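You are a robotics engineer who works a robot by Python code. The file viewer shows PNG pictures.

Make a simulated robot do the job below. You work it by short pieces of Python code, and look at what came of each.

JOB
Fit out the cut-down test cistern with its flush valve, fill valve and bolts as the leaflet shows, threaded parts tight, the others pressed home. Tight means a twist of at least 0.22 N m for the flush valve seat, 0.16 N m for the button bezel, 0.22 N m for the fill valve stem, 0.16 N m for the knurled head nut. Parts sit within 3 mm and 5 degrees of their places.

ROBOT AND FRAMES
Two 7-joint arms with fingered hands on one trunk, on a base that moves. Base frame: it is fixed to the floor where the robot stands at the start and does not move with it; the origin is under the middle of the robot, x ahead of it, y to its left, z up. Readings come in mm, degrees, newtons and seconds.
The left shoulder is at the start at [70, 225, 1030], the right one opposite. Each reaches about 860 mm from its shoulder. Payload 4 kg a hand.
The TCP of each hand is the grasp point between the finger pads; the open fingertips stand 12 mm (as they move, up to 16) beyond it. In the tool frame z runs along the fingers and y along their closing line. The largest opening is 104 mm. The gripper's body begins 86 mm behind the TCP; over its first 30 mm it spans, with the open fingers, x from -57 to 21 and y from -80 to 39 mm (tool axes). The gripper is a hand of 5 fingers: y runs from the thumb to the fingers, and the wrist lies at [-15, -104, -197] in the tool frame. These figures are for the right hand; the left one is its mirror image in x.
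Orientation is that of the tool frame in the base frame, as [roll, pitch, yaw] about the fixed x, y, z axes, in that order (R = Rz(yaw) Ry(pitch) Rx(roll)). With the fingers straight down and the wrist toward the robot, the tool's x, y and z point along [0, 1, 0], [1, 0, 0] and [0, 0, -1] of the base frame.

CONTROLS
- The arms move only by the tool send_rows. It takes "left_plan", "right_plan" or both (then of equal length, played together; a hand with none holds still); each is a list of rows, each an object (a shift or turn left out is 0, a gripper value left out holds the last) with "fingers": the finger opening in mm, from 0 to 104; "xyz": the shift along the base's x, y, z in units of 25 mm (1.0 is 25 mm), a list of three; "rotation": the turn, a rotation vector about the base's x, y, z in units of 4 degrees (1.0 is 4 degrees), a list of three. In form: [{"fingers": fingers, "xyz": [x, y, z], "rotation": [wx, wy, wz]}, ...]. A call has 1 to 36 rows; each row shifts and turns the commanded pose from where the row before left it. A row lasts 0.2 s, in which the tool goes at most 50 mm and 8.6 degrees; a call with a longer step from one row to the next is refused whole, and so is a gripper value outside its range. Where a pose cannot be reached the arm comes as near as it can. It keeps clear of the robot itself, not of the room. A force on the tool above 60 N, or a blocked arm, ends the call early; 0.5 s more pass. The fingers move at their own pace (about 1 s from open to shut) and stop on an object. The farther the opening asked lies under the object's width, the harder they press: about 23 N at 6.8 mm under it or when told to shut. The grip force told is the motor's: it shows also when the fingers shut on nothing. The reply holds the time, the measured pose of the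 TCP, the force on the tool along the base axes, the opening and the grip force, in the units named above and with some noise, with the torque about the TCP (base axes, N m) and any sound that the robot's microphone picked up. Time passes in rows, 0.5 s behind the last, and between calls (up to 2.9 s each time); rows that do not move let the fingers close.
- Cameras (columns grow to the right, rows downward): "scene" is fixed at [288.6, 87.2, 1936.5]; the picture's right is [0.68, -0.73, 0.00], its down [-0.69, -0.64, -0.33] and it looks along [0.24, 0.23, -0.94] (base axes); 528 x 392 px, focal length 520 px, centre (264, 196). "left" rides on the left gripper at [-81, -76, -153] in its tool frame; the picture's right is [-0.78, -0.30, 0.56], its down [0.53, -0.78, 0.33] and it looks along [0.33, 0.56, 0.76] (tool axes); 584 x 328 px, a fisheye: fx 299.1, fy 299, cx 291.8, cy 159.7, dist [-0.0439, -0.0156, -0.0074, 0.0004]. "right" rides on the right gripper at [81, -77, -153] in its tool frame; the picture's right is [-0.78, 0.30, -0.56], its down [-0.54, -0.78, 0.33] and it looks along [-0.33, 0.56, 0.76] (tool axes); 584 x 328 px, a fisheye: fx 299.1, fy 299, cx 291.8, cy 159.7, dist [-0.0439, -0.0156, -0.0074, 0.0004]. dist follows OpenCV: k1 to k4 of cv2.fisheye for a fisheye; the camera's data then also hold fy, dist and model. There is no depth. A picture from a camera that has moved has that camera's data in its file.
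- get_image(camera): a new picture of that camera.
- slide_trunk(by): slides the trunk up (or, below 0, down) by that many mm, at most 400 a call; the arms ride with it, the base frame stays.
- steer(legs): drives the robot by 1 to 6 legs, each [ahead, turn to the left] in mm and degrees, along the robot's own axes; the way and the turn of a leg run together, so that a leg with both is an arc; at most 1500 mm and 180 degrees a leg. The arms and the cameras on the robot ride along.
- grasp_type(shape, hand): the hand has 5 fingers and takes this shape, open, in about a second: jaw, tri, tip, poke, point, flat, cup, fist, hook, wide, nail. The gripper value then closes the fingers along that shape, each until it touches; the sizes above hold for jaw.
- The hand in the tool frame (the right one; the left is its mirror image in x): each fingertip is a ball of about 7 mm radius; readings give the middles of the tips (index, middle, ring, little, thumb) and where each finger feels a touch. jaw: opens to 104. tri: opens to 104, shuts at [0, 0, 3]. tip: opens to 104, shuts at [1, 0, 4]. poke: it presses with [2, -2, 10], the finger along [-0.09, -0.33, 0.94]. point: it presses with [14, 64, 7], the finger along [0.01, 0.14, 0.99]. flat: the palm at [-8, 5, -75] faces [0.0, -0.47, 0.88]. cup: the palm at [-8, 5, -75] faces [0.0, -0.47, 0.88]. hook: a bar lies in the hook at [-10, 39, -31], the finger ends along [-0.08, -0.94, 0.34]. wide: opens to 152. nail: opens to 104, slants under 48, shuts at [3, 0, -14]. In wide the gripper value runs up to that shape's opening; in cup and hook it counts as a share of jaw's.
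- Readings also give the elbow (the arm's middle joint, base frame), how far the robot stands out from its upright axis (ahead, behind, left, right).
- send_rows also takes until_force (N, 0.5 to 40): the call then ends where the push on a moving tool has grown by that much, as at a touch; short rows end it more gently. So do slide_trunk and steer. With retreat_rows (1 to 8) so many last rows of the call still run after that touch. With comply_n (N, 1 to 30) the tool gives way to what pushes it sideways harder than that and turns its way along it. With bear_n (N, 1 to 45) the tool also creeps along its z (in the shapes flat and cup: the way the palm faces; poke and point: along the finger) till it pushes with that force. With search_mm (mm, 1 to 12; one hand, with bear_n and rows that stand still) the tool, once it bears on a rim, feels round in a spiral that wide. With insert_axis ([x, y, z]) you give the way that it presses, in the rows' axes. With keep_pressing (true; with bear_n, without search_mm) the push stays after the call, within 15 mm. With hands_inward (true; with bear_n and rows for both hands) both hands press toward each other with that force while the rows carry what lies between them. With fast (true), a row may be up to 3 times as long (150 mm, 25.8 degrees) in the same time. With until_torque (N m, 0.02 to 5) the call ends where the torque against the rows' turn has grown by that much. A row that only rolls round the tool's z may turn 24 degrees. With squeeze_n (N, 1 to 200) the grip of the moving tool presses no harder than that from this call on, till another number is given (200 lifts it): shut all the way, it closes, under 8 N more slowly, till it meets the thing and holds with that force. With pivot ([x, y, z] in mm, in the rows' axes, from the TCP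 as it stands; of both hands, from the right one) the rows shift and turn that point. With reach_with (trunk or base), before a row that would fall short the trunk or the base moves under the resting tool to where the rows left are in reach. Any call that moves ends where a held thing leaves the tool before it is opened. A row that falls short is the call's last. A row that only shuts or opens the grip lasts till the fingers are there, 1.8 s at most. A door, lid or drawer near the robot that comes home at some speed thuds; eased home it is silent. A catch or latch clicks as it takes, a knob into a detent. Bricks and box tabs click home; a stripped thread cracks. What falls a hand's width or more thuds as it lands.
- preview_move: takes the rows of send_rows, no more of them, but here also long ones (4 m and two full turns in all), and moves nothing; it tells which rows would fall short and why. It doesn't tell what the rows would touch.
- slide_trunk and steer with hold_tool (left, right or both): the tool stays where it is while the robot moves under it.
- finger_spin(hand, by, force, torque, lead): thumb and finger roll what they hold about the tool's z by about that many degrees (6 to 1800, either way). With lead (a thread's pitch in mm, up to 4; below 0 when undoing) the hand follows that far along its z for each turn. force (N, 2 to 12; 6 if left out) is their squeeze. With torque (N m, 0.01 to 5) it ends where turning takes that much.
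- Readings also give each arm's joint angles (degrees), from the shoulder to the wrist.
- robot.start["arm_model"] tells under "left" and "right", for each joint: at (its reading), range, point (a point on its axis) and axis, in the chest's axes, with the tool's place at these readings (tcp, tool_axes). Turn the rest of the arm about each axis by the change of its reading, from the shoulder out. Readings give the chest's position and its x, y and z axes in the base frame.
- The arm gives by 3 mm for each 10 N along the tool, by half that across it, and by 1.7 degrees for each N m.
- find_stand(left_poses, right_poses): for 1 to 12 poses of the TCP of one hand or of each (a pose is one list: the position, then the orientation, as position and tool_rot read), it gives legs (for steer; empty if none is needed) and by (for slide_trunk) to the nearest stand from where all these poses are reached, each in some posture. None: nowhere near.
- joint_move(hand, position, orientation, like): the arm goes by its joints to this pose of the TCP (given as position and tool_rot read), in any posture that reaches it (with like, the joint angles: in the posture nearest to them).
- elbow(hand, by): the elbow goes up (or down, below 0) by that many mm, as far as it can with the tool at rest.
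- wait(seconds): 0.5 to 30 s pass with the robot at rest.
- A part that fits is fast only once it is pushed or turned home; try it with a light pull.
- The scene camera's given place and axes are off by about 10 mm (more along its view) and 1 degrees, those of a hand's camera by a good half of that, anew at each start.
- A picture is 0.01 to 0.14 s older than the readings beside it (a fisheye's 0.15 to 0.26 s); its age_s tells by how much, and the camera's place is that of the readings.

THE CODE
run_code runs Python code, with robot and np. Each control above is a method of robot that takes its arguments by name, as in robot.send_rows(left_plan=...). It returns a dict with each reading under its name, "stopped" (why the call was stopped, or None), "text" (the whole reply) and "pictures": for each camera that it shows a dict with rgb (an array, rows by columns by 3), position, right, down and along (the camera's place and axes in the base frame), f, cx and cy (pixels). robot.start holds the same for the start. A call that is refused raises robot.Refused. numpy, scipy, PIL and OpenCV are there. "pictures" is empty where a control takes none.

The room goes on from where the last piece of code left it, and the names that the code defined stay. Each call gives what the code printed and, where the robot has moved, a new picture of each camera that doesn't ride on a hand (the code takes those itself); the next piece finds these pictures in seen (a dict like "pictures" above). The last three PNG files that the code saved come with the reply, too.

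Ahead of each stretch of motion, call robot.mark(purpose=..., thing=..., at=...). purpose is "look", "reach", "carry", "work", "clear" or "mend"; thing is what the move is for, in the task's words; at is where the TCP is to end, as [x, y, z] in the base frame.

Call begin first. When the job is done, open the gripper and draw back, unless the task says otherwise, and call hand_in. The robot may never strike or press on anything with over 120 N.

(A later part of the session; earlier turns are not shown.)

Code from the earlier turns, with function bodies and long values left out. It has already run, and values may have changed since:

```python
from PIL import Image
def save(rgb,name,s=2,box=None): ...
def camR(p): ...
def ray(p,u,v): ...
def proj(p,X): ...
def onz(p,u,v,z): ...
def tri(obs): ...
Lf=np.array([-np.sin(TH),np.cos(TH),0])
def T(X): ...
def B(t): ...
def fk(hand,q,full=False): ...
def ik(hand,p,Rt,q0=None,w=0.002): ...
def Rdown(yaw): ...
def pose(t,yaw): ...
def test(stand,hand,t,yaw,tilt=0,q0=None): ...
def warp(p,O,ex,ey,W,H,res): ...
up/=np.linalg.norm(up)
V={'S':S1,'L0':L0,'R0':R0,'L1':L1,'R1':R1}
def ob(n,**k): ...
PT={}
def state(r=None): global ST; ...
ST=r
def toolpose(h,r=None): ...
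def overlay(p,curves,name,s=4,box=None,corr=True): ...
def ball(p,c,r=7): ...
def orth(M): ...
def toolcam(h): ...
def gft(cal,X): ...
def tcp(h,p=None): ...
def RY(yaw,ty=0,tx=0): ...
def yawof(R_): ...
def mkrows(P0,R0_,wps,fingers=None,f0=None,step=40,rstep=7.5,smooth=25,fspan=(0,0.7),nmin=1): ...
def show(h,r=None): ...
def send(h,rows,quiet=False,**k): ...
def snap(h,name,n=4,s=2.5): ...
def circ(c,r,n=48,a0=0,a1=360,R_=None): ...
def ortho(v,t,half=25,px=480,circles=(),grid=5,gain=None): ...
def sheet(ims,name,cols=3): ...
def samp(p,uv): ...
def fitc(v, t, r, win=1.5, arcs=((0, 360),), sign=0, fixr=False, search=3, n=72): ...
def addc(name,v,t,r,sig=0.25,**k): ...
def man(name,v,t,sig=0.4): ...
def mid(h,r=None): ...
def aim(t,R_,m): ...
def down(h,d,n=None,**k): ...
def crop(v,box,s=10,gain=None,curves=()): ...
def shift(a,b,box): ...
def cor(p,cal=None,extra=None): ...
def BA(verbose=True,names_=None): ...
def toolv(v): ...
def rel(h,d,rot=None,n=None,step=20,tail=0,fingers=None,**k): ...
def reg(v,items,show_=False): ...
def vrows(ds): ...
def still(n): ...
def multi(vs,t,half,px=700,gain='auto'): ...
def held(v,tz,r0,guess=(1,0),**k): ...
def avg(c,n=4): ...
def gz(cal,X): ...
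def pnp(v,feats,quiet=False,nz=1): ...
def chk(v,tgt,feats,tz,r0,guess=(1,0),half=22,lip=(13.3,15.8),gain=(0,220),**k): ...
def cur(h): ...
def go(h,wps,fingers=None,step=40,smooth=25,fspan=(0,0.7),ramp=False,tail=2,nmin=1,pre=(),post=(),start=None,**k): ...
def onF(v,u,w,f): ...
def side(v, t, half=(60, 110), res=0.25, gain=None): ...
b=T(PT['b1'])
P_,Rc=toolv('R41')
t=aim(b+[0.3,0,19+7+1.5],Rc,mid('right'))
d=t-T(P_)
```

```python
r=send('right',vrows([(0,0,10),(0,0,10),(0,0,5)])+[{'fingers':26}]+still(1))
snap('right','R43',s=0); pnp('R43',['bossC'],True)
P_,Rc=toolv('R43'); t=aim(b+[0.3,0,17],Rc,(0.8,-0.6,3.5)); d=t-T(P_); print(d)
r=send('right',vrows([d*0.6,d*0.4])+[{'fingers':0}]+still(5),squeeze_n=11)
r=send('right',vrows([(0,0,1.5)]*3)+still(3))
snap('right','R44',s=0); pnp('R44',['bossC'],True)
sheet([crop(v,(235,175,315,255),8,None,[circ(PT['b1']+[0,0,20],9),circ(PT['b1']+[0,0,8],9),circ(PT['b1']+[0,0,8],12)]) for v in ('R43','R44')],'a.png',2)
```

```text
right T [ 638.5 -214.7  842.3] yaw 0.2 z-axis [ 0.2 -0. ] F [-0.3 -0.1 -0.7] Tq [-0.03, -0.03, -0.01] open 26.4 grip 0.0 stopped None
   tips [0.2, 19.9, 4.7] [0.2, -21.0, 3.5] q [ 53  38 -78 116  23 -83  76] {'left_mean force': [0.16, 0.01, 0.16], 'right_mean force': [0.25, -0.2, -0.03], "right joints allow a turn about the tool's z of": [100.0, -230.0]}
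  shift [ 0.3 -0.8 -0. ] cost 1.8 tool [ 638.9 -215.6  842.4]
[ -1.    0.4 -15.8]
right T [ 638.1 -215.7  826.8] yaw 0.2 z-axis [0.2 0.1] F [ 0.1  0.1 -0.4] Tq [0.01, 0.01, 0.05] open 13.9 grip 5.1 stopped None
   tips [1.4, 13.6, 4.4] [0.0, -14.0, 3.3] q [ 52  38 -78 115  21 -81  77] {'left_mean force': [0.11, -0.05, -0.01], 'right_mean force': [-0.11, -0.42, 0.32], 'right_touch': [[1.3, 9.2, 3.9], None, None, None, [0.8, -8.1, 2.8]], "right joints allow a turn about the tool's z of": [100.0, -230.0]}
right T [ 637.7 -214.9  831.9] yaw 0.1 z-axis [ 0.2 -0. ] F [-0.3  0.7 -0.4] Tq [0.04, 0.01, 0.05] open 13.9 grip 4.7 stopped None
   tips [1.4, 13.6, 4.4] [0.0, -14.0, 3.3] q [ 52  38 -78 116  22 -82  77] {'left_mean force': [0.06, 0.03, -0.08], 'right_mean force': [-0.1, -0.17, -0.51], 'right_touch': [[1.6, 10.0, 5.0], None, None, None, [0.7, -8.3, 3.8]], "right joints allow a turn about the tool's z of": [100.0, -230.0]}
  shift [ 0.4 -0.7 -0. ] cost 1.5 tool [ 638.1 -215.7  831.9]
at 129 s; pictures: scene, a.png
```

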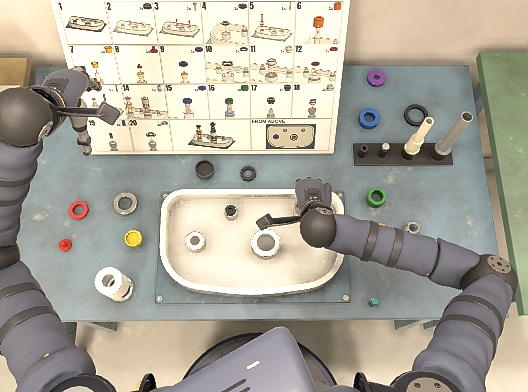

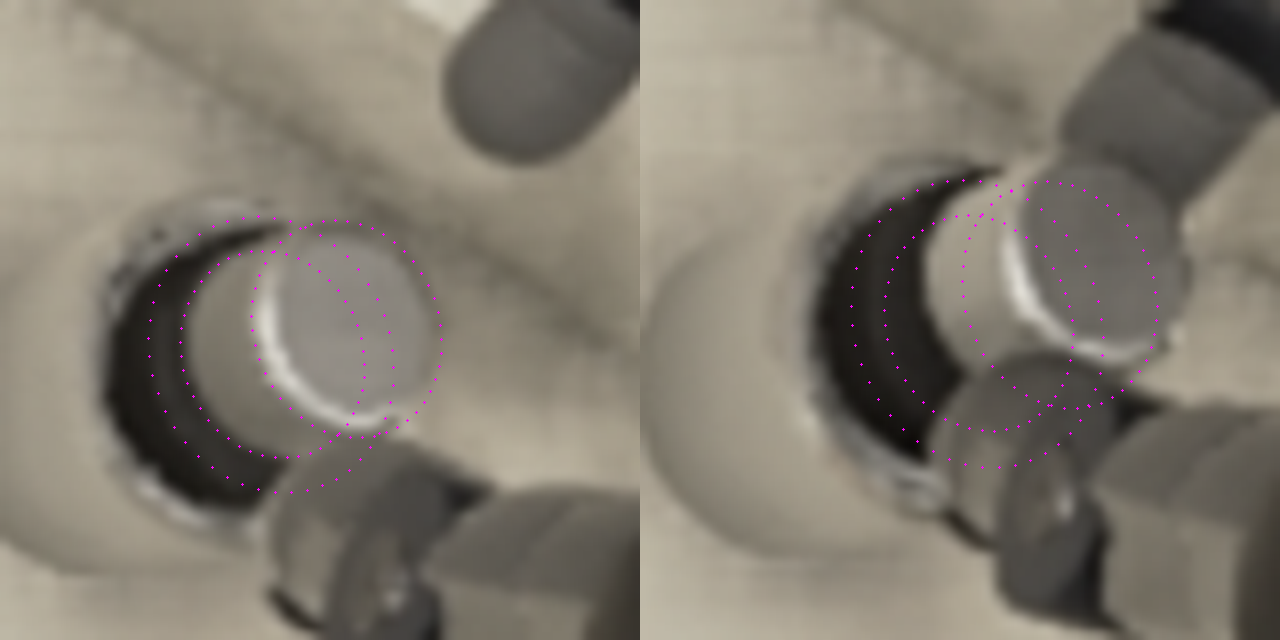

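```python
robot.mark(purpose='carry',thing='bolt',at=list(B([638,-215.5,826])))
r=send('right',vrows([(0,0.3,-2)]+[(0,0,-2)]*4),until_force=3)
R_=RY(0,-18); t=aim((798.4,-425,826),R_,(0.8,-0.6,3.5))
robot.mark(purpose='reach',thing='second bolt',at=list(B(t)))
P_,Rc=cur('right')
go('right',[(T(P_)+[0,0,38],None),((770,-385,862),R_),(t+[0,0,18],R_),(t,R_)],pre=[{'fingers':30}],step=38)
snap('right','R45')
```

```text
right T [ 636.1 -215.9  825.5] yaw 0.2 z-axis [ 0.1 -0.1] F [-0.3 -0.7  0.4] Tq [0.01, -0.01, -0.03] open 14.2 grip 7.7 stopped stopped in row 5 (right hand): the force on the tool changed by as much as was asked; the commanded pose now lies on the row's line, as far along as the tool got
   tips [-0.6, 13.4, 4.1] [1.3, -13.4, 2.8] q [ 51  38 -78 115  21 -81  77] {'right_touch': [[1.6, 9.5, 3.9], None, None, None, [0.6, -8.0, 2.7]], "right joints allow a turn about the tool's z of": [100.0, -230.0], 'stopped in row 5 (right hand)': "the force on the tool changed by as much as was asked; the commanded pose now lies on the row's line, as far along as the tool got"}
right T [ 799.3 -423.9  828.7] yaw -0.3 z-axis [ -0.1 -17.8] F [-0.2  0.6  0.4] Tq [-0.01, -0.01, -0.01] open 30.3 grip 0.0 stopped None
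   tips [0.2, 22.4, 3.7] [-0.4, -23.1, 2.9] q [ 62  43 -78  81  32 -64  45] {'left_mean force': [-0.3, 0.01, -0.01], 'right_mean force': [0.42, -0.07, -0.17], "right joints allow a turn about the tool's z of": [100.0, -90.0]}
at 134 s; pictures: scene, right.png
```

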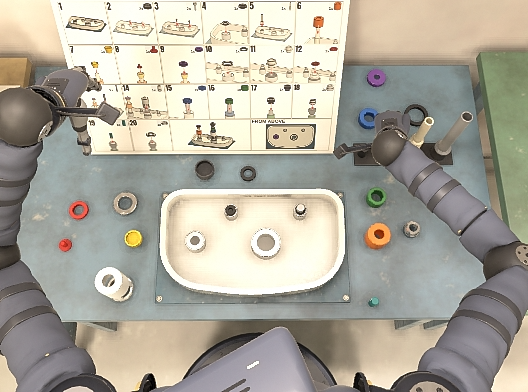

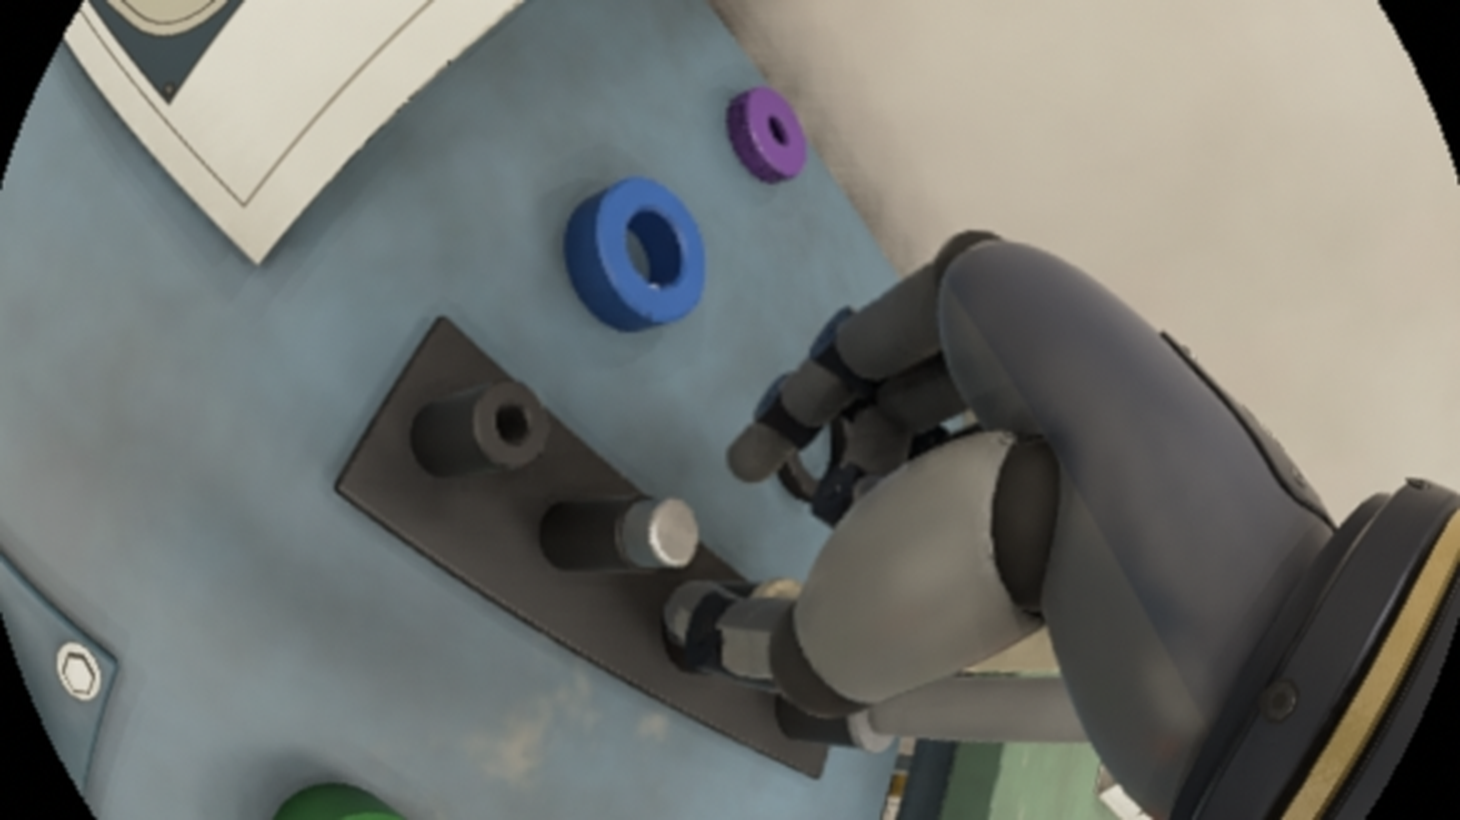

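```python
ims=[addc('bolt2','R45',(798.4,-425,806.5),8.8,sign=-1,search=3),addc('blue','R45',(899,-401,775),23,search=8),addc('purple','R45',(1013,-427,771),22,search=6)]
ims.append(ortho('R45',(798.4,-425,762),30,px=400,circles=[(798.4,-425,762,11)],gain=(10,130)))
ims.append(ortho('R45',(798.4,-374.3,795),20,px=400,circles=[(798.4,-374.3,795,11),(798.4,-374.3,762,11)],gain=(10,130)))
ims.append(side('R45',(798.4,-425,790),(25,25),0.125))
sheet(ims,'a.png')
```

```text
bolt2 R45 [ 798.5 -425.6  806.5] r 8.99 rms 0.23
blue R45 [ 891.4 -395.2  775. ] r 22.52 rms 0.36
purple R45 [1012.1 -426.1  771. ] r 21.88 rms 0.36
at 134 s; pictures: a.png
```

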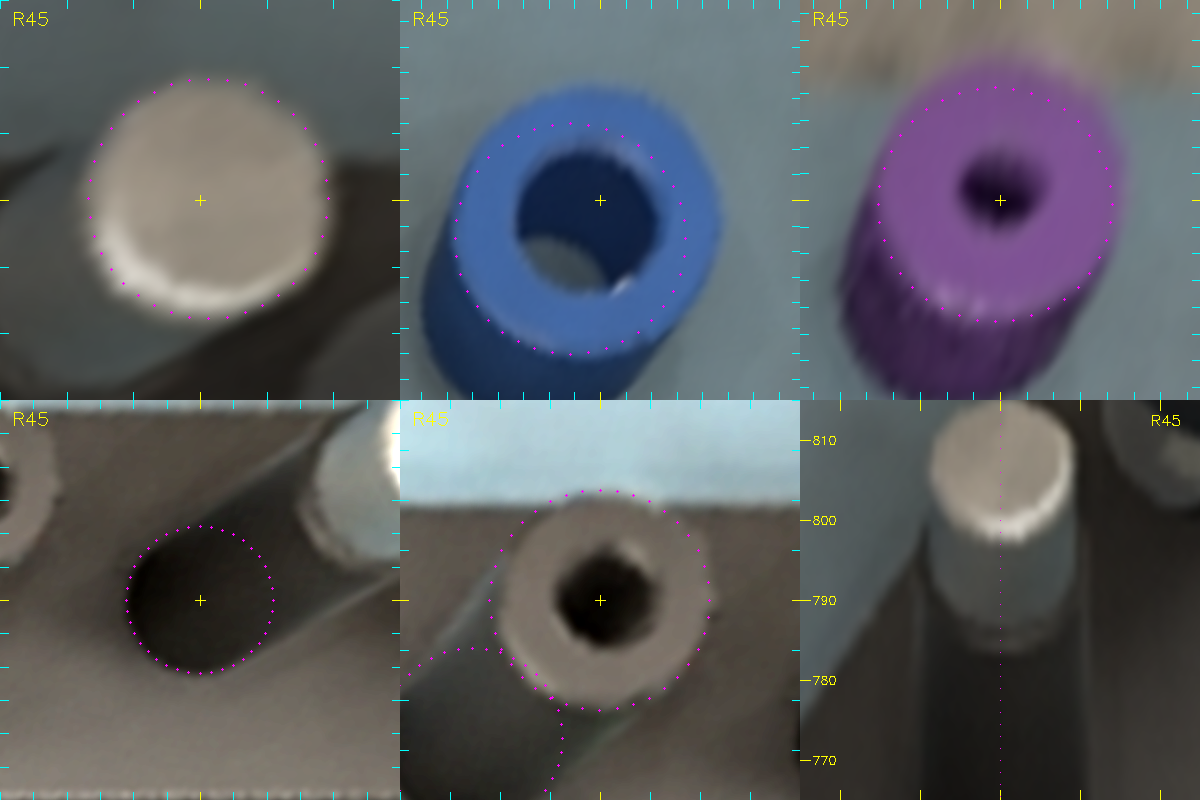

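```python
addc('blue','R45',(895,-399,775),26.3,search=3); addc('purple','R45',(1014,-427,771),23.8,search=2)
P_,Rc=toolv('R45'); t=aim((798.5,-425.4,803),Rc,(0.7,-0.5,3.5)); d=t-T(P_); print(d)
r=send('right',vrows([d*0.6,d*0.4])+still(1)+[{'fingers':0}]+still(2),squeeze_n=9)
snap('right','R46',s=0)
assert 11<ST['right_opening']<20
b=T(PT['b2']); R_=RY(10,-18); t=aim((b[0],b[1],862),R_,(0.7,-0.5,3.5))
robot.mark(purpose='carry',thing='second bolt',at=list(B(t)))
r=send('right',vrows([(0,0,8),(0,0,12),(0,0,15),(0,0,15)]),until_force=8)
assert r['stopped'] is None
P_,Rc=cur('right')
go('right',[(T(P_)+[-10,10,28],None),((690,-260,886),RY(5,-18)),(t+[3,-10,18],R_),(t,R_)],step=38)
snap('right','R47')
```

```text
blue R45 [ 894.6 -398.3  775. ] r 26.38 rms 0.27
purple R45 [1014.6 -426.8  771. ] r 23.95 rms 0.56
[ -0.3  -1.  -22.1]
right T [ 799.5 -424.7  807.2] yaw -0.3 z-axis [ -0.1 -17.6] F [-0.4 -0.7  0.9] Tq [-0.0, 0.01, -0.01] open 11.5 grip 4.2 stopped None
   tips [0.9, 14.2, 3.0] [-0.2, -14.5, 3.2] q [ 60  42 -78  79  30 -61  46] {'left_mean force': [0.03, 0.08, 0.07], 'right_mean force': [-0.29, -0.47, 0.29], 'right_touch': [[2.4, 8.7, 3.4], None, None, None, [1.5, -8.6, 4.2]], "right joints allow a turn about the tool's z of": [100.0, -90.0]}
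right T [ 797.1 -423.5  856.6] yaw -0.3 z-axis [ -0.1 -17.7] F [-0.4  0.2 -1.1] Tq [-0.01, 0.01, 0.0] open 11.9 grip 3.6 stopped None
   tips [0.4, 14.1, 3.6] [-0.2, -14.5, 3.2] q [ 64  44 -76  84  33 -67  43] {'right_touch': [[0.4, 9.0, 3.7], None, None, None, [1.2, -7.4, 3.5]], "right joints allow a turn about the tool's z of": [110.0, -100.0]}
right T [636.9 -54.4 865.2] yaw 10.1 z-axis [  2.8 -17.5] F [-1.1  1.  -0.6] Tq [0.02, 0.02, -0.01] open 13.3 grip 4.1 stopped None
   tips [1.5, 13.9, 4.6] [-0.2, -14.5, 3.2] q [  62    3  -86   95   22 -101   68] {'left_mean force': [0.26, 0.46, 0.21], 'right_mean force': [-0.17, -0.39, -0.46], 'right_touch': [[1.9, 9.0, 4.0], None, None, None, [1.0, -8.6, 2.7]], "right joints allow a turn about the tool's z of": [60.0, -150.0]}
at 142 s; pictures: scene, right.png
```

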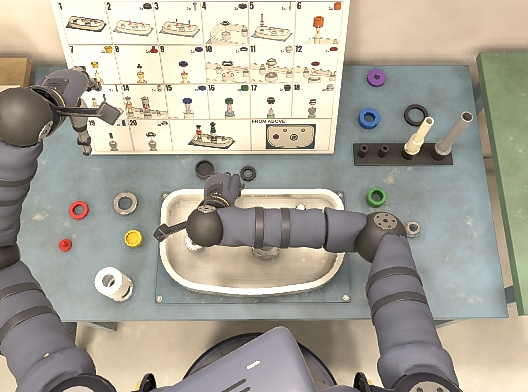

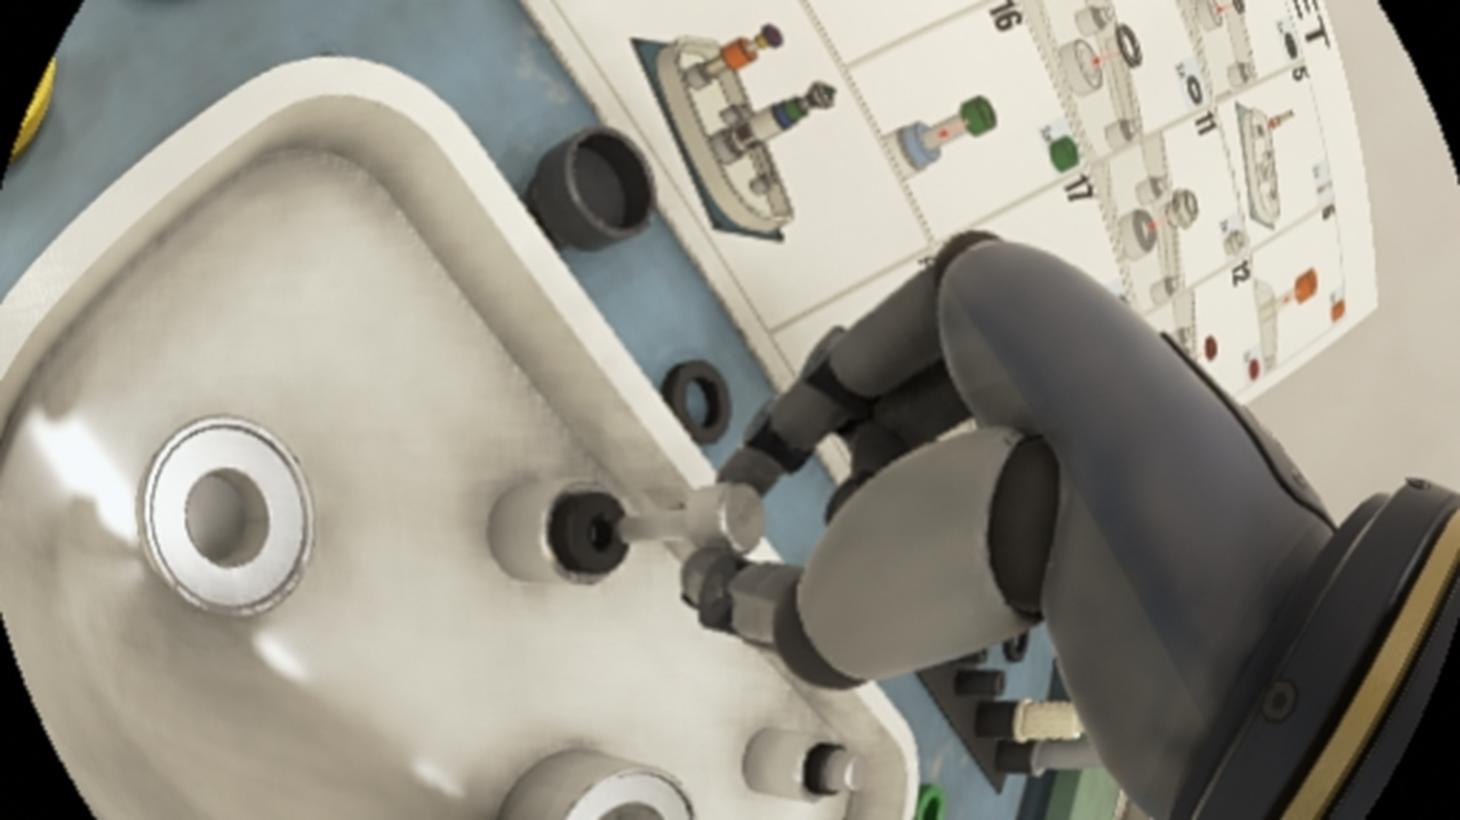

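```python
reg('R47',['bossL','wash3']); BA(False,['bossL','wash3','blue','purple','b2'])
b=T(PT['b2']); P_,Rc=toolv('R47'); pin=T(P_+Rc@[1.4,0.1,3.4]); print('pinch',pin)
t2,r2,e=fitc('R47',pin+[0,0,3.7],8.8,search=2); print('head',t2-b,r2,e)
t3,r3,e=fitc('R47',pin-[0,0,38],4,arcs=[(30,210)],sign=-1,search=2,fixr=True); print('tip',t3-b,e)
t4,r4,e=fitc('R47',b+[0,0,8],5,arcs=[(30,300)],sign=1,search=1.5); print('bore',t4-b,r4,e)
Image.fromarray(crop('R47',(215,180,315,245),14,None,[circ(B(t2),9),circ(B(t3),4,24),circ(PT['b2']+[0,0,8],5,24),circ(PT['b2']+[0,0,8],12)])).save('a.png')
```

```text
bossL R47 [565.2  25.8 805.6] r 11.25 rms 0.10
wash3 R47 [744.9 -92.1 767.5] r 18.91 rms 0.39
cost 93.4 n 184
scene [-9.45, -5.35, -11.26, -0.11, 0.13, -0.26, -0.0, 0.0, 0.0, -0.0]  
left [-4.7, 0.39, -8.51, -0.41, -0.25, 0.03, -0.0, -0.0, -0.0, -0.0]  
right [-1.54, 4.77, 6.85, 0.11, -0.03, -0.13, -0.0, 0.0, 0.0, -0.0]  
blue [ 897.5 -400.1  771.6] +- [2.9 1.  2.8] {'S': 0.5, 'L0': 1.0, 'R1': 0.6, 'R45': 0.0}
purple [1013.5 -426.6  771.2] +- [3.  1.3 2.2] {'S': 0.2, 'L0': 0.3, 'R30': 0.1, 'R45': 0.1}
b2 [636.7 -54.2 806.1] +- [0.6 0.6 0.9] {'S': 0.3, 'L0': 0.4, 'R1': 0.2, 'L1': 0.2, 'R5': 0.0, 'R6': 0.1, 'R7': 0.0, 'R8': 0.1, 'R9': 0.1, 'R10': 0.0, 'R11': 0.1, 'R12': 0.1, 'R13': 0.1, 'R14': 0.0, 'R15': 0.0, 'R16': 0.1, 'R17': 0.0, 'R18': 0.1}
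bossL [566.1  25.8 805.7] +- [0.7 0.6 1.5] {'S': 0.1, 'R1': 0.1, 'L1': 0.0, 'R25': 0.0, 'R47': 0.1}
wash3 [746.2 -92.4 767.3] +- [0.8 0.6 1.1] {'S': 0.1, 'R1': 0.1, 'L1': 0.2, 'R5': 0.0, 'R47': 0.0}
pinch [637.7 -54.  861.7]
head [ 3.6 -1.  59.3] 8.547416092236167 0.37640218305628886
tip [ 2.1 -1.9 17.6] 0.12297165475624423
bore [ 0.2 -0.7  8. ] 4.985242216556632 0.411410374688422
at 142 s; pictures: a.png
```

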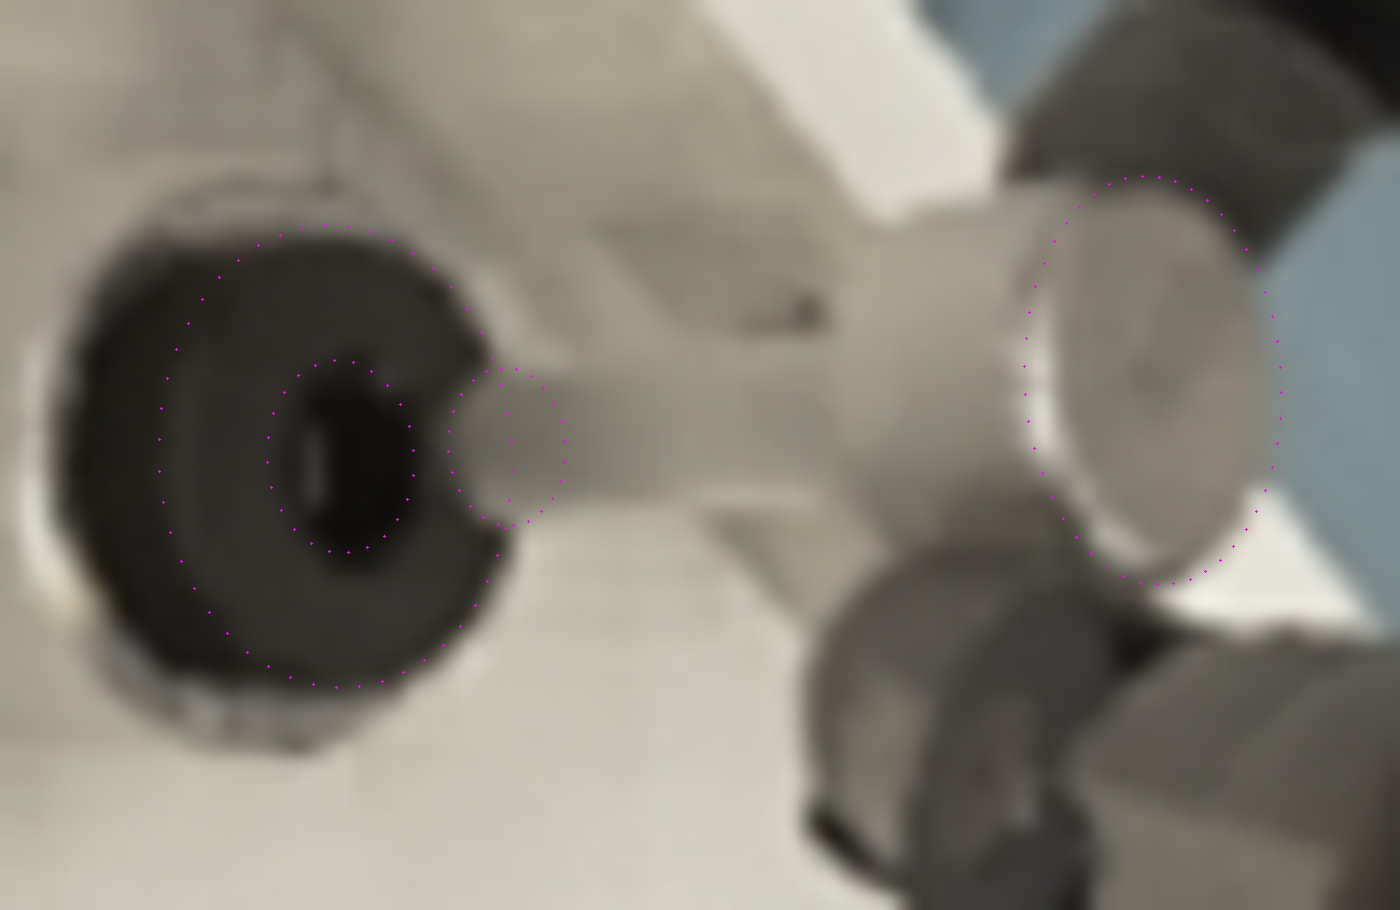

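```python
robot.mark(purpose='work',thing='second bolt',at=list(B([635.5,-54.5,826])))
r=send('right',vrows([(-0.9,0,-4),(0,0,-4),(0,0,-3),(0,0,-3)]+[(-0.2,-0.05,-3)]*6+[(0,0,-3)]*5),until_force=4)
r=state(robot.wait(seconds=0.5))
snap('right','R48',s=0); pnp('R48',['bossL'])
Image.fromarray(crop('R48',(215,175,315,245),10,None,[circ(PT['b2']+[0,0,20.5],9),circ(PT['b2']+[0,0,8],12)])).save('a.png')
```

```text
right T [635.2 -55.8 825.6] yaw 9.9 z-axis [  2.8 -17.5] F [ 1.  -1.2  1.3] Tq [0.01, -0.03, 0.01] open 12.7 grip 5.8 stopped stopped in row 15 (right hand): the force on the tool changed by as much as was asked; the commanded pose now lies on the row's line, as far along as the tool got
   tips [1.2, 13.2, 3.2] [0.7, -13.1, 2.8] q [ 58   3 -88  92  19 -97  69] {'right_touch': [[2.1, 8.7, 3.8], None, None, None, [2.0, -8.9, 3.8]], "right joints allow a turn about the tool's z of": [60.0, -150.0], 'stopped in row 15 (right hand)': "the force on the tool changed by as much as was asked; the commanded pose now lies on the row's line, as far along as the tool got"}
   bossL [-0. -0.  0.] r 11.25 rms 0.09
  shift [ 0.8  1.2 -0.1] cost 4.7 tool [636.  -54.4 825.5]
at 146 s; pictures: scene, a.png
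```

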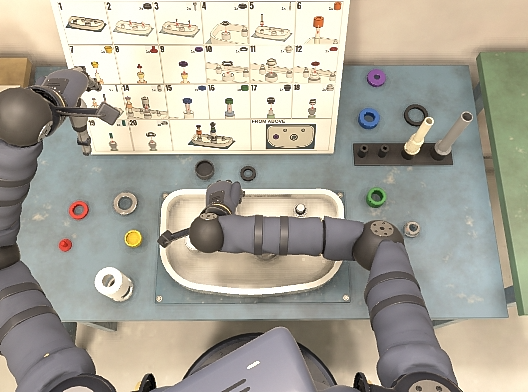

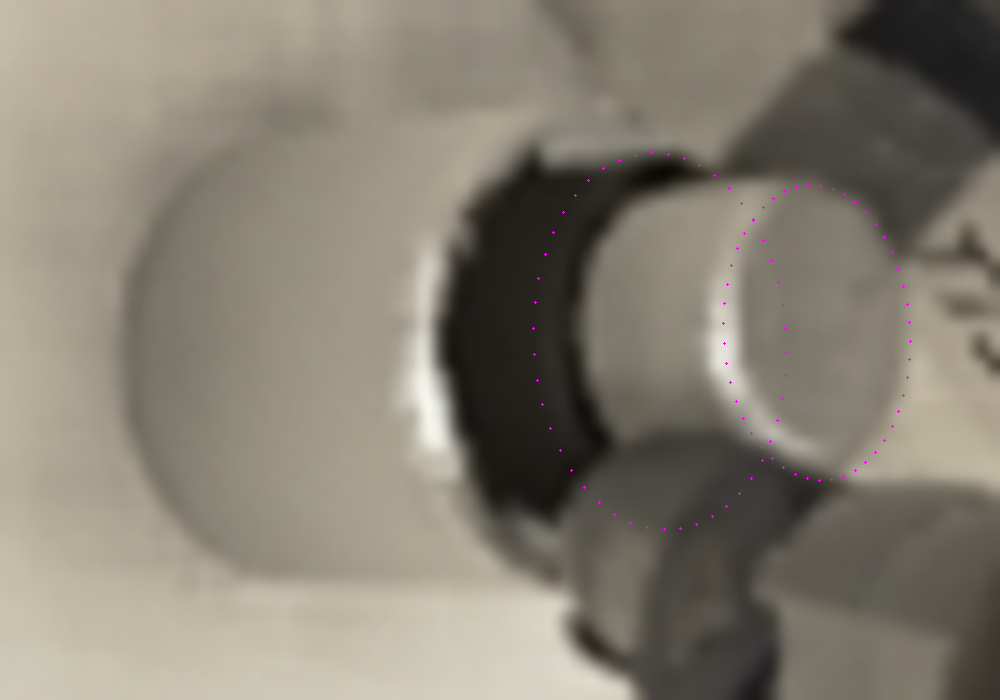

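```python
P_,Rc=toolv('R48'); Pc,_=cur('right'); bias=T(P_-Pc); print(bias)
R_=RY(10); t=aim(b+[0,0,20.5+7+3],R_,(1.1,-1.4,3.8))
robot.mark(purpose='work',thing='second bolt',at=list(B(t)))
go('right',[(T(P_)+[0,0,12],None),(t,R_)],pre=[{'fingers':26}],start=(P_,Rc),step=20,smooth=8,tail=0,post=[{'fingers':0}])
r=send('right',still(9),bear_n=28,squeeze_n=12)
snap('right','R49',s=0); pnp('R49',['bossL'],True)
r=send('right',vrows([(0,0,10),(0,0,10)])+[{'fingers':26}]+still(1))
snap('right','R50',s=0); pnp('R50',['bossL'],True)
P_,Rc=toolv('R50'); t=aim(b+[0.,0,17],Rc,(0.8,-0.6,3.5)); d=t-T(P_); print(d)
r=send('right',vrows([d*0.6,d*0.4])+[{'fingers':0}]+still(3),squeeze_n=11)
r=send('right',vrows([(0,0,1.5)]*2)+still(3))
snap('right','R51',s=0); pnp('R51',['bossL'],True)
sheet([crop(v,(230,175,310,255),6.5,None,[circ(PT['b2']+[0,0,20.5],9),circ(PT['b2']+[0,0,8],9),circ(PT['b2']+[0,0,8],12)]) for v in ('R49','R50','R51')],'a.png',3)
```

```text
[ 0.3  1.3 -0.4]
right T [636.4 -56.6 840.1] yaw 10.1 z-axis [0.2 0.1] F [-0.3 -0.9  0.2] Tq [-0.01, 0.01, -0.02] open 0.0 grip 5.2 stopped None
   tips [1.6, 5.2, 4.3] [-0.5, -5.1, 3.6] q [ 55  13 -80 101  21 -86  72] {"right joints allow a turn about the tool's z of": [110.0, -190.0]}
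right T [638.8 -56.8 837.9] yaw 9.9 z-axis [1.1 0.5] F [-2.  -5.9 29.1] Tq [-0.05, 0.11, -0.05] open 0.0 grip 12.1 stopped None
   tips [4.8, 4.9, 4.5] [-0.2, -6.7, 3.4] q [ 54  13 -80 100  20 -84  72] {'left_mean force': [-0.05, -0.11, -0.08], 'right_mean force': [0.71, -4.62, 22.26], 'right_touch': [[5.3, 5.5, 10.3], None, None, None, [1.0, -7.9, 10.7]], "right joints allow a turn about the tool's z of": [120.0, -180.0]}
  shift [-0.4  1.5  0.1] cost 5.4 tool [638.5 -55.2 837.9]
right T [638.  -54.5 843.5] yaw 10.0 z-axis [ 0.1 -0.1] F [ 0.4 -0.3  0.6] Tq [0.01, -0.02, -0.02] open 25.8 grip 0.0 stopped None
   tips [0.0, 19.8, 3.9] [0.6, -21.6, 2.4] q [ 54  13 -80 101  21 -86  72] {'left_mean force': [0.5, -0.01, -0.13], 'right_mean force': [-0.13, 0.29, -0.06], "right joints allow a turn about the tool's z of": [110.0, -190.0]}
  shift [ 0.4 -0.8 -0. ] cost 2.1 tool [638.5 -55.4 843.5]
[ -1.    0.5 -16.9]
right T [637.2 -56.3 827.2] yaw 10.0 z-axis [0.  0.1] F [-0.1  0.8  0.3] Tq [0.01, 0.01, 0.03] open 11.0 grip 10.6 stopped None
   tips [1.7, 13.0, 4.4] [0.1, -14.3, 3.6] q [ 53  13 -80 100  19 -84  72] {'left_mean force': [-0.03, -0.21, -0.02], 'right_mean force': [0.31, -0.21, 0.57], 'right_touch': [[2.7, 9.1, 3.5], None, None, None, [1.9, -9.3, 3.2]], "right joints allow a turn about the tool's z of": [50.0, -180.0]}
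right T [636.9 -55.7 827.7] yaw 10.0 z-axis [ 0.1 -0. ] F [-0.6 -0.8 -0.2] Tq [0.02, -0.03, 0.0] open 11.6 grip 11.6 stopped None
   tips [1.1, 12.0, 3.7] [0.1, -14.3, 3.6] q [ 53  13 -80 100  19 -85  72] {'left_mean force': [0.15, 0.26, 0.35], 'right_mean force': [-0.18, 0.16, -0.51], 'right_touch': [[0.7, 8.1, 4.4], None, None, None, [2.2, -9.1, 2.9]], "right joints allow a turn about the tool's z of": [50.0, -180.0]}
  shift [0.8 0.4 0.1] cost 2.0 tool [637.8 -55.2 827.8]
at 157 s; pictures: scene, a.png
```

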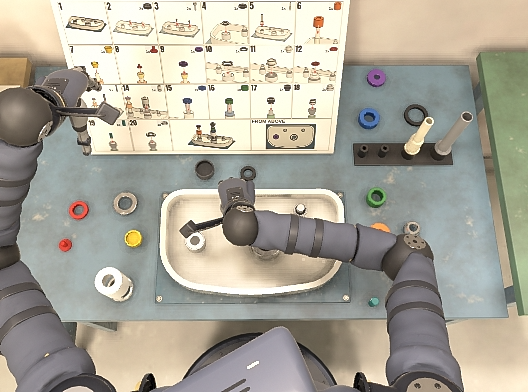

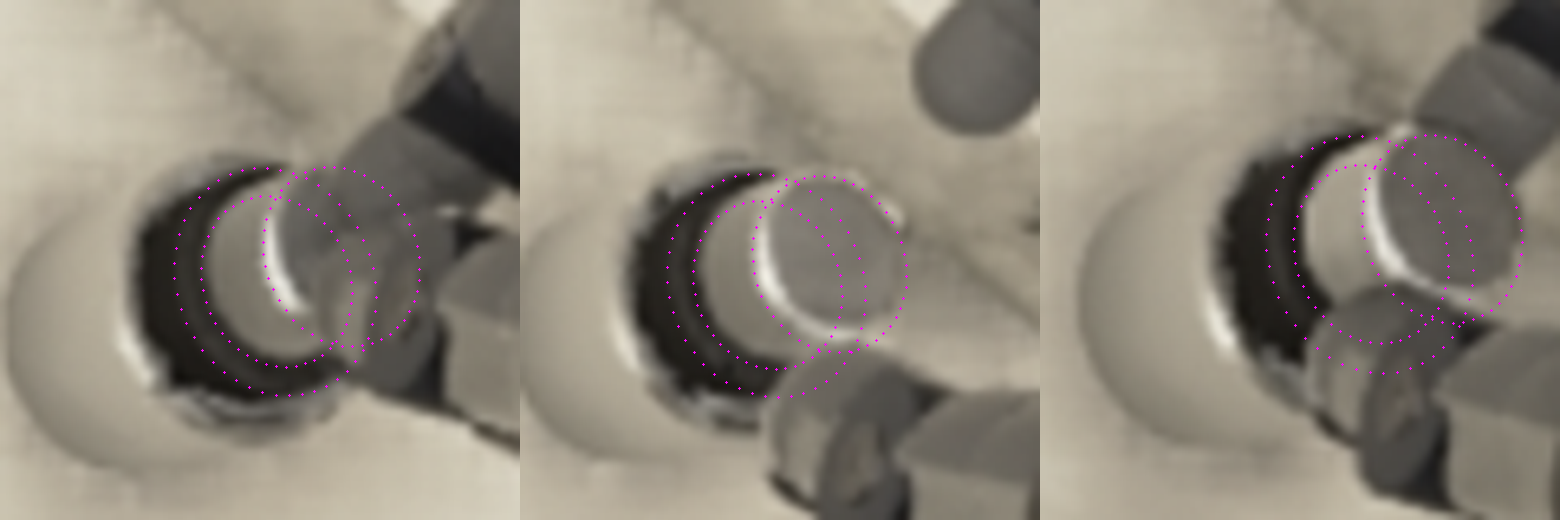

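```python
r=send('right',vrows([(0,0,-1.5)]*4),until_force=3)
w=T(PT['wash3']); R_=RY(45); t=aim((w[0],w[1],790),R_,(0.7,-0.6,3.5))
robot.mark(purpose='reach',thing='fill valve washer',at=list(B(t)))
P_,Rc=cur('right')
go('right',[(T(P_)+[0,0,30],None),(t+[-12,0,55],R_),(t,R_)],pre=[{'fingers':28}],fingers=50,fspan=(0.3,0.8),step=30,smooth=18)
snap('right','R52')
```

```text
right T [637.  -56.4 825.2] yaw 9.9 z-axis [ 0.1 -0. ] F [-0.5 -0.7  1.5] Tq [0.0, 0.0, -0.01] open 11.6 grip 10.7 stopped stopped in row 4 (right hand): the force on the tool changed by as much as was asked; the commanded pose now lies on the row's line, as far along as the tool got
   tips [1.1, 12.0, 3.7] [0.1, -14.3, 3.6] q [ 53  13 -80 100  19 -84  72] {'right_touch': [[1.2, 7.7, 3.9], None, None, None, [1.0, -9.4, 2.9]], "right joints allow a turn about the tool's z of": [50.0, -180.0], 'stopped in row 4 (right hand)': "the force on the tool changed by as much as was asked; the commanded pose now lies on the row's line, as far along as the tool got"}
right T [745.5 -89.6 793.9] yaw 45.0 z-axis [-0.1  0.1] F [-0.6 -0.7  0.2] Tq [0.01, 0.02, -0.01] open 48.8 grip 0.1 stopped None
   tips [0.2, 32.5, 3.4] [0.4, -32.6, 2.8] q [ 59  17 -79  73  53 -47  14] {'left_mean force': [-0.03, -0.02, 0.08], 'right_mean force': [0.1, 0.28, -0.15], "right joints allow a turn about the tool's z of": [110.0, -60.0]}
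at 162 s; pictures: scene, right.png
```

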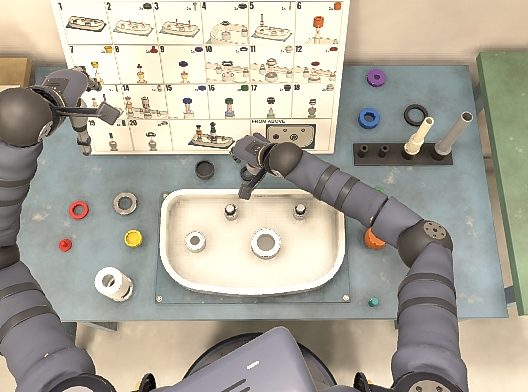

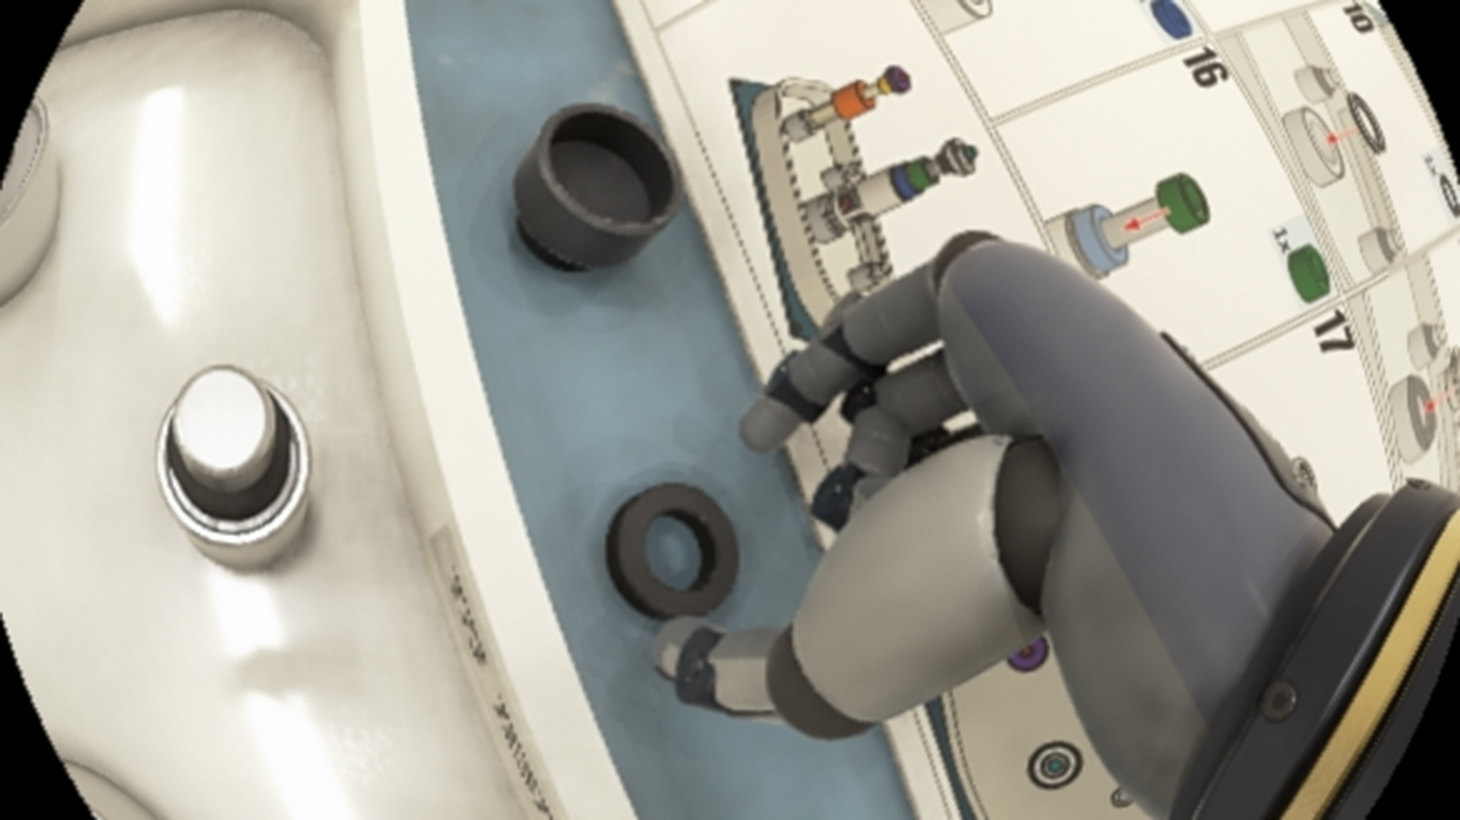

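```python
t2,r2,e=fitc('R52',(746.2,-92.4,767.3),18.8,search=3); print(t2,r2,e)
ims=[ortho('R52',t2,30,circles=[(*t2,r2),(t2[0],t2[1],759,r2)],gain=(0,200))]
for v in ('R52','R47','S','R32','L1'): ims.append(ortho(v,(747,9,793),35))
sheet(ims,'a.png')
Image.fromarray(warp(cor(V['R52']),B([801,80,762])+up*190,-Lf,-up,1400,1200,0.15)).save('b.png')
```

```text
[744.5 -91.2 767.3] 18.91393299546068 0.2585278798695687
at 162 s; pictures: a.png, b.png
```

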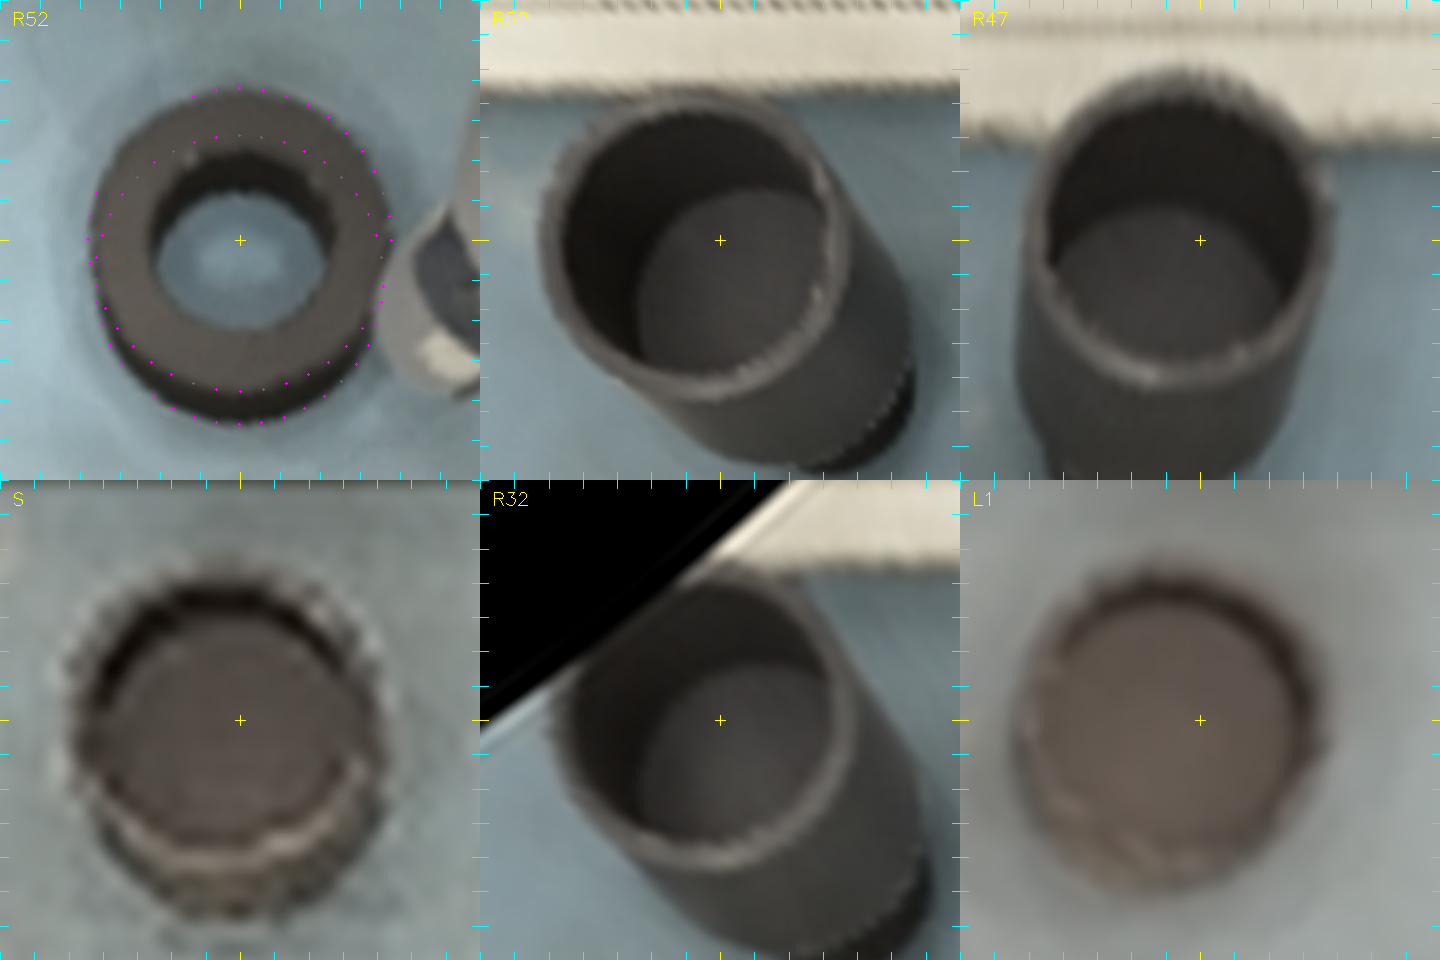

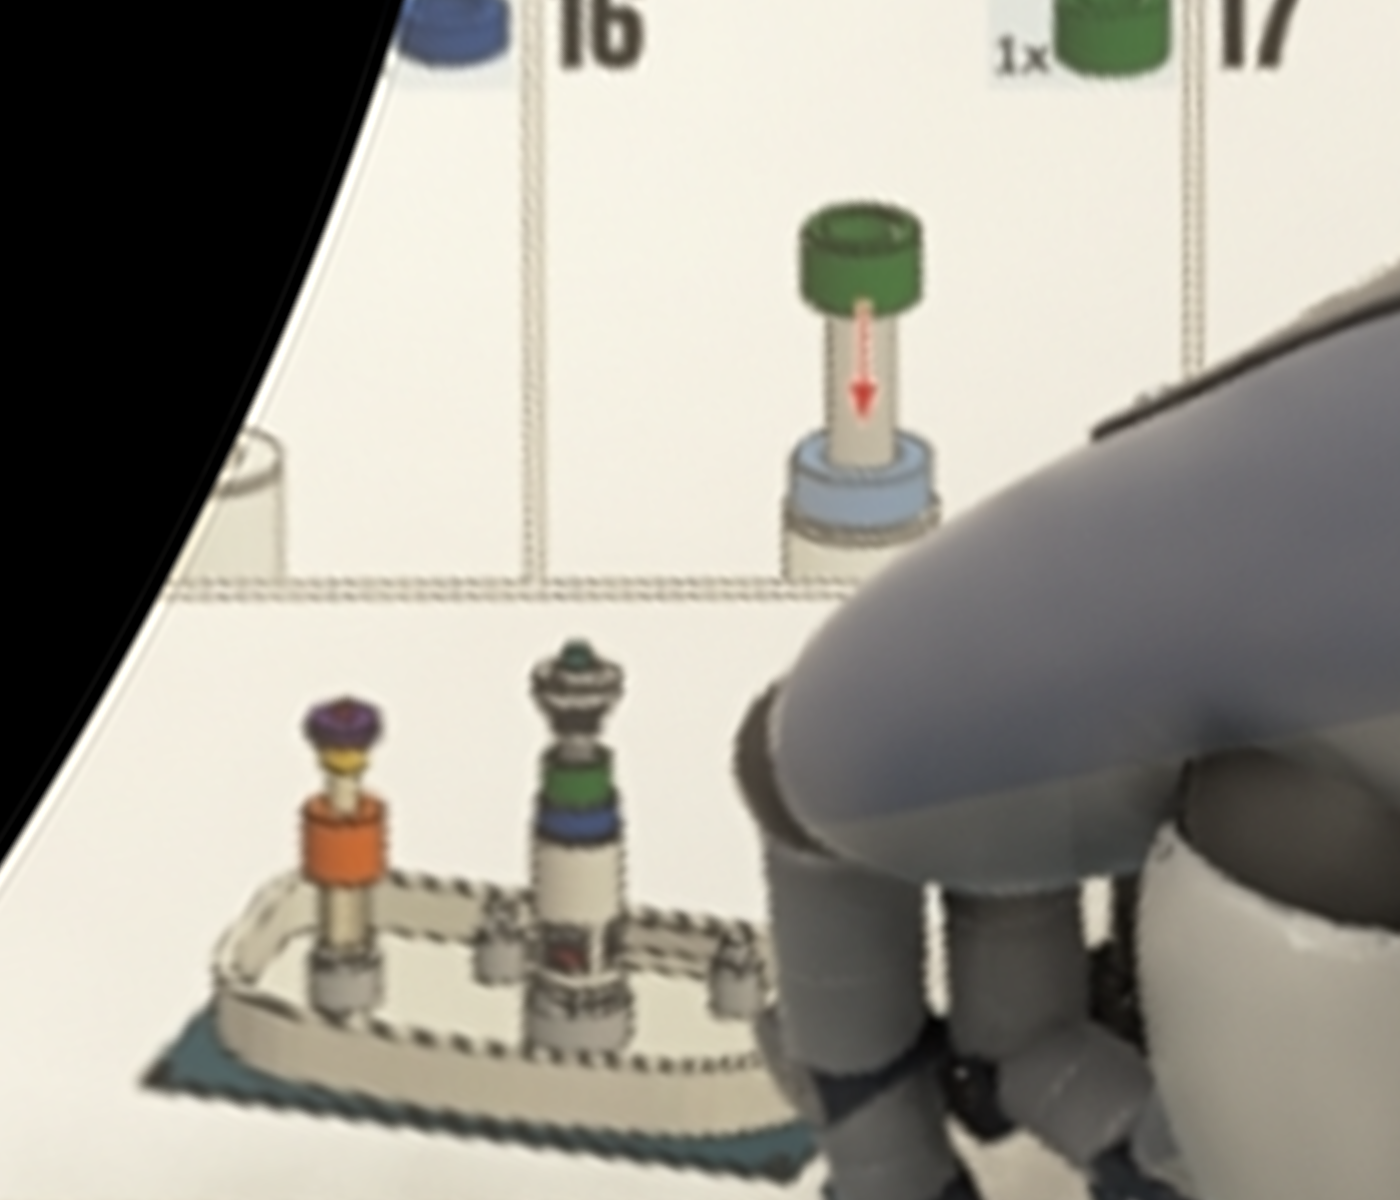

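```python
def pick(h,v,pt,m,sq,lo,hi,tail=2,fr=(0.6,0.4)):
    P_,Rc=toolv(v); t=aim(pt,Rc,m); d=t-T(P_); print('move',d)
    r=send(h,vrows([d*f for f in fr])+still(1)+[{'fingers':0}]+still(tail),squeeze_n=sq)
    assert lo<ST[h+'_opening']<hi and r['stopped'] is None
pick('right','R52',(t2[0],t2[1],767.3),(0.6,-0.3,3.3),8,28,40)
snap('right','R53',s=0); P_,Rc=cur('right'); tz=T(P_)[2]-767.3; print('top in tool',tz)
R_=RY(45); t=aim(T(PT['bossL'])+[0,0,8.3+16],R_,(0.6,-0.3,tz))
robot.mark(purpose='carry',thing='fill valve washer',at=list(B(t)))
go('right',[(T(P_)+[0,0,60],None),((690,-40,862),R_),(t+[12,-8,25],R_),(t,R_)],pre=vrows([(0,0,6)]),start=(P_+[0,0,6],Rc),step=35)
snap('right','R54')
```

```text
move [ -0.4  -1.9 -23.3]
right T [747.2 -92.4 771.6] yaw 45.0 z-axis [0.2 0.3] F [0.1 0.1 4.9] Tq [0.1, -0.07, 0.0] open 26.2 grip 7.0 stopped None
   tips [-0.3, 23.1, 4.2] [-1.0, -24.7, 3.7] q [ 58  16 -79  71  52 -44  13] {'left_mean force': [0.06, -0.22, 0.07], 'right_mean force': [0.06, 0.08, 3.97], 'right_touch': [[0.9, 24.1, 10.9], None, None, None, [-0.4, -20.7, 5.1]], "right joints allow a turn about the tool's z of": [100.0, -60.0]}
Traceback (most recent call last):
  File "code75", line 6, in <module>
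    pick('right','R52',(t2[0],t2[1],767.3),(0.6,-0.3,3.3),8,28,40)
    ~~~~^^^^^^^^^^^^^^^^^^^^^^^^^^^^^^^^^^^^^^^^^^^^^^^^^^^^^^^^^^
  File "code75", line 5, in pick
    assert lo<ST[h+'_opening']<hi and r['stopped'] is None
           ^^^^^^^^^^^^^^^^^^^^^^^^^^^^^^^^^^^^^^^^^^^^^^^
AssertionError
at 163 s; pictures: scene
```

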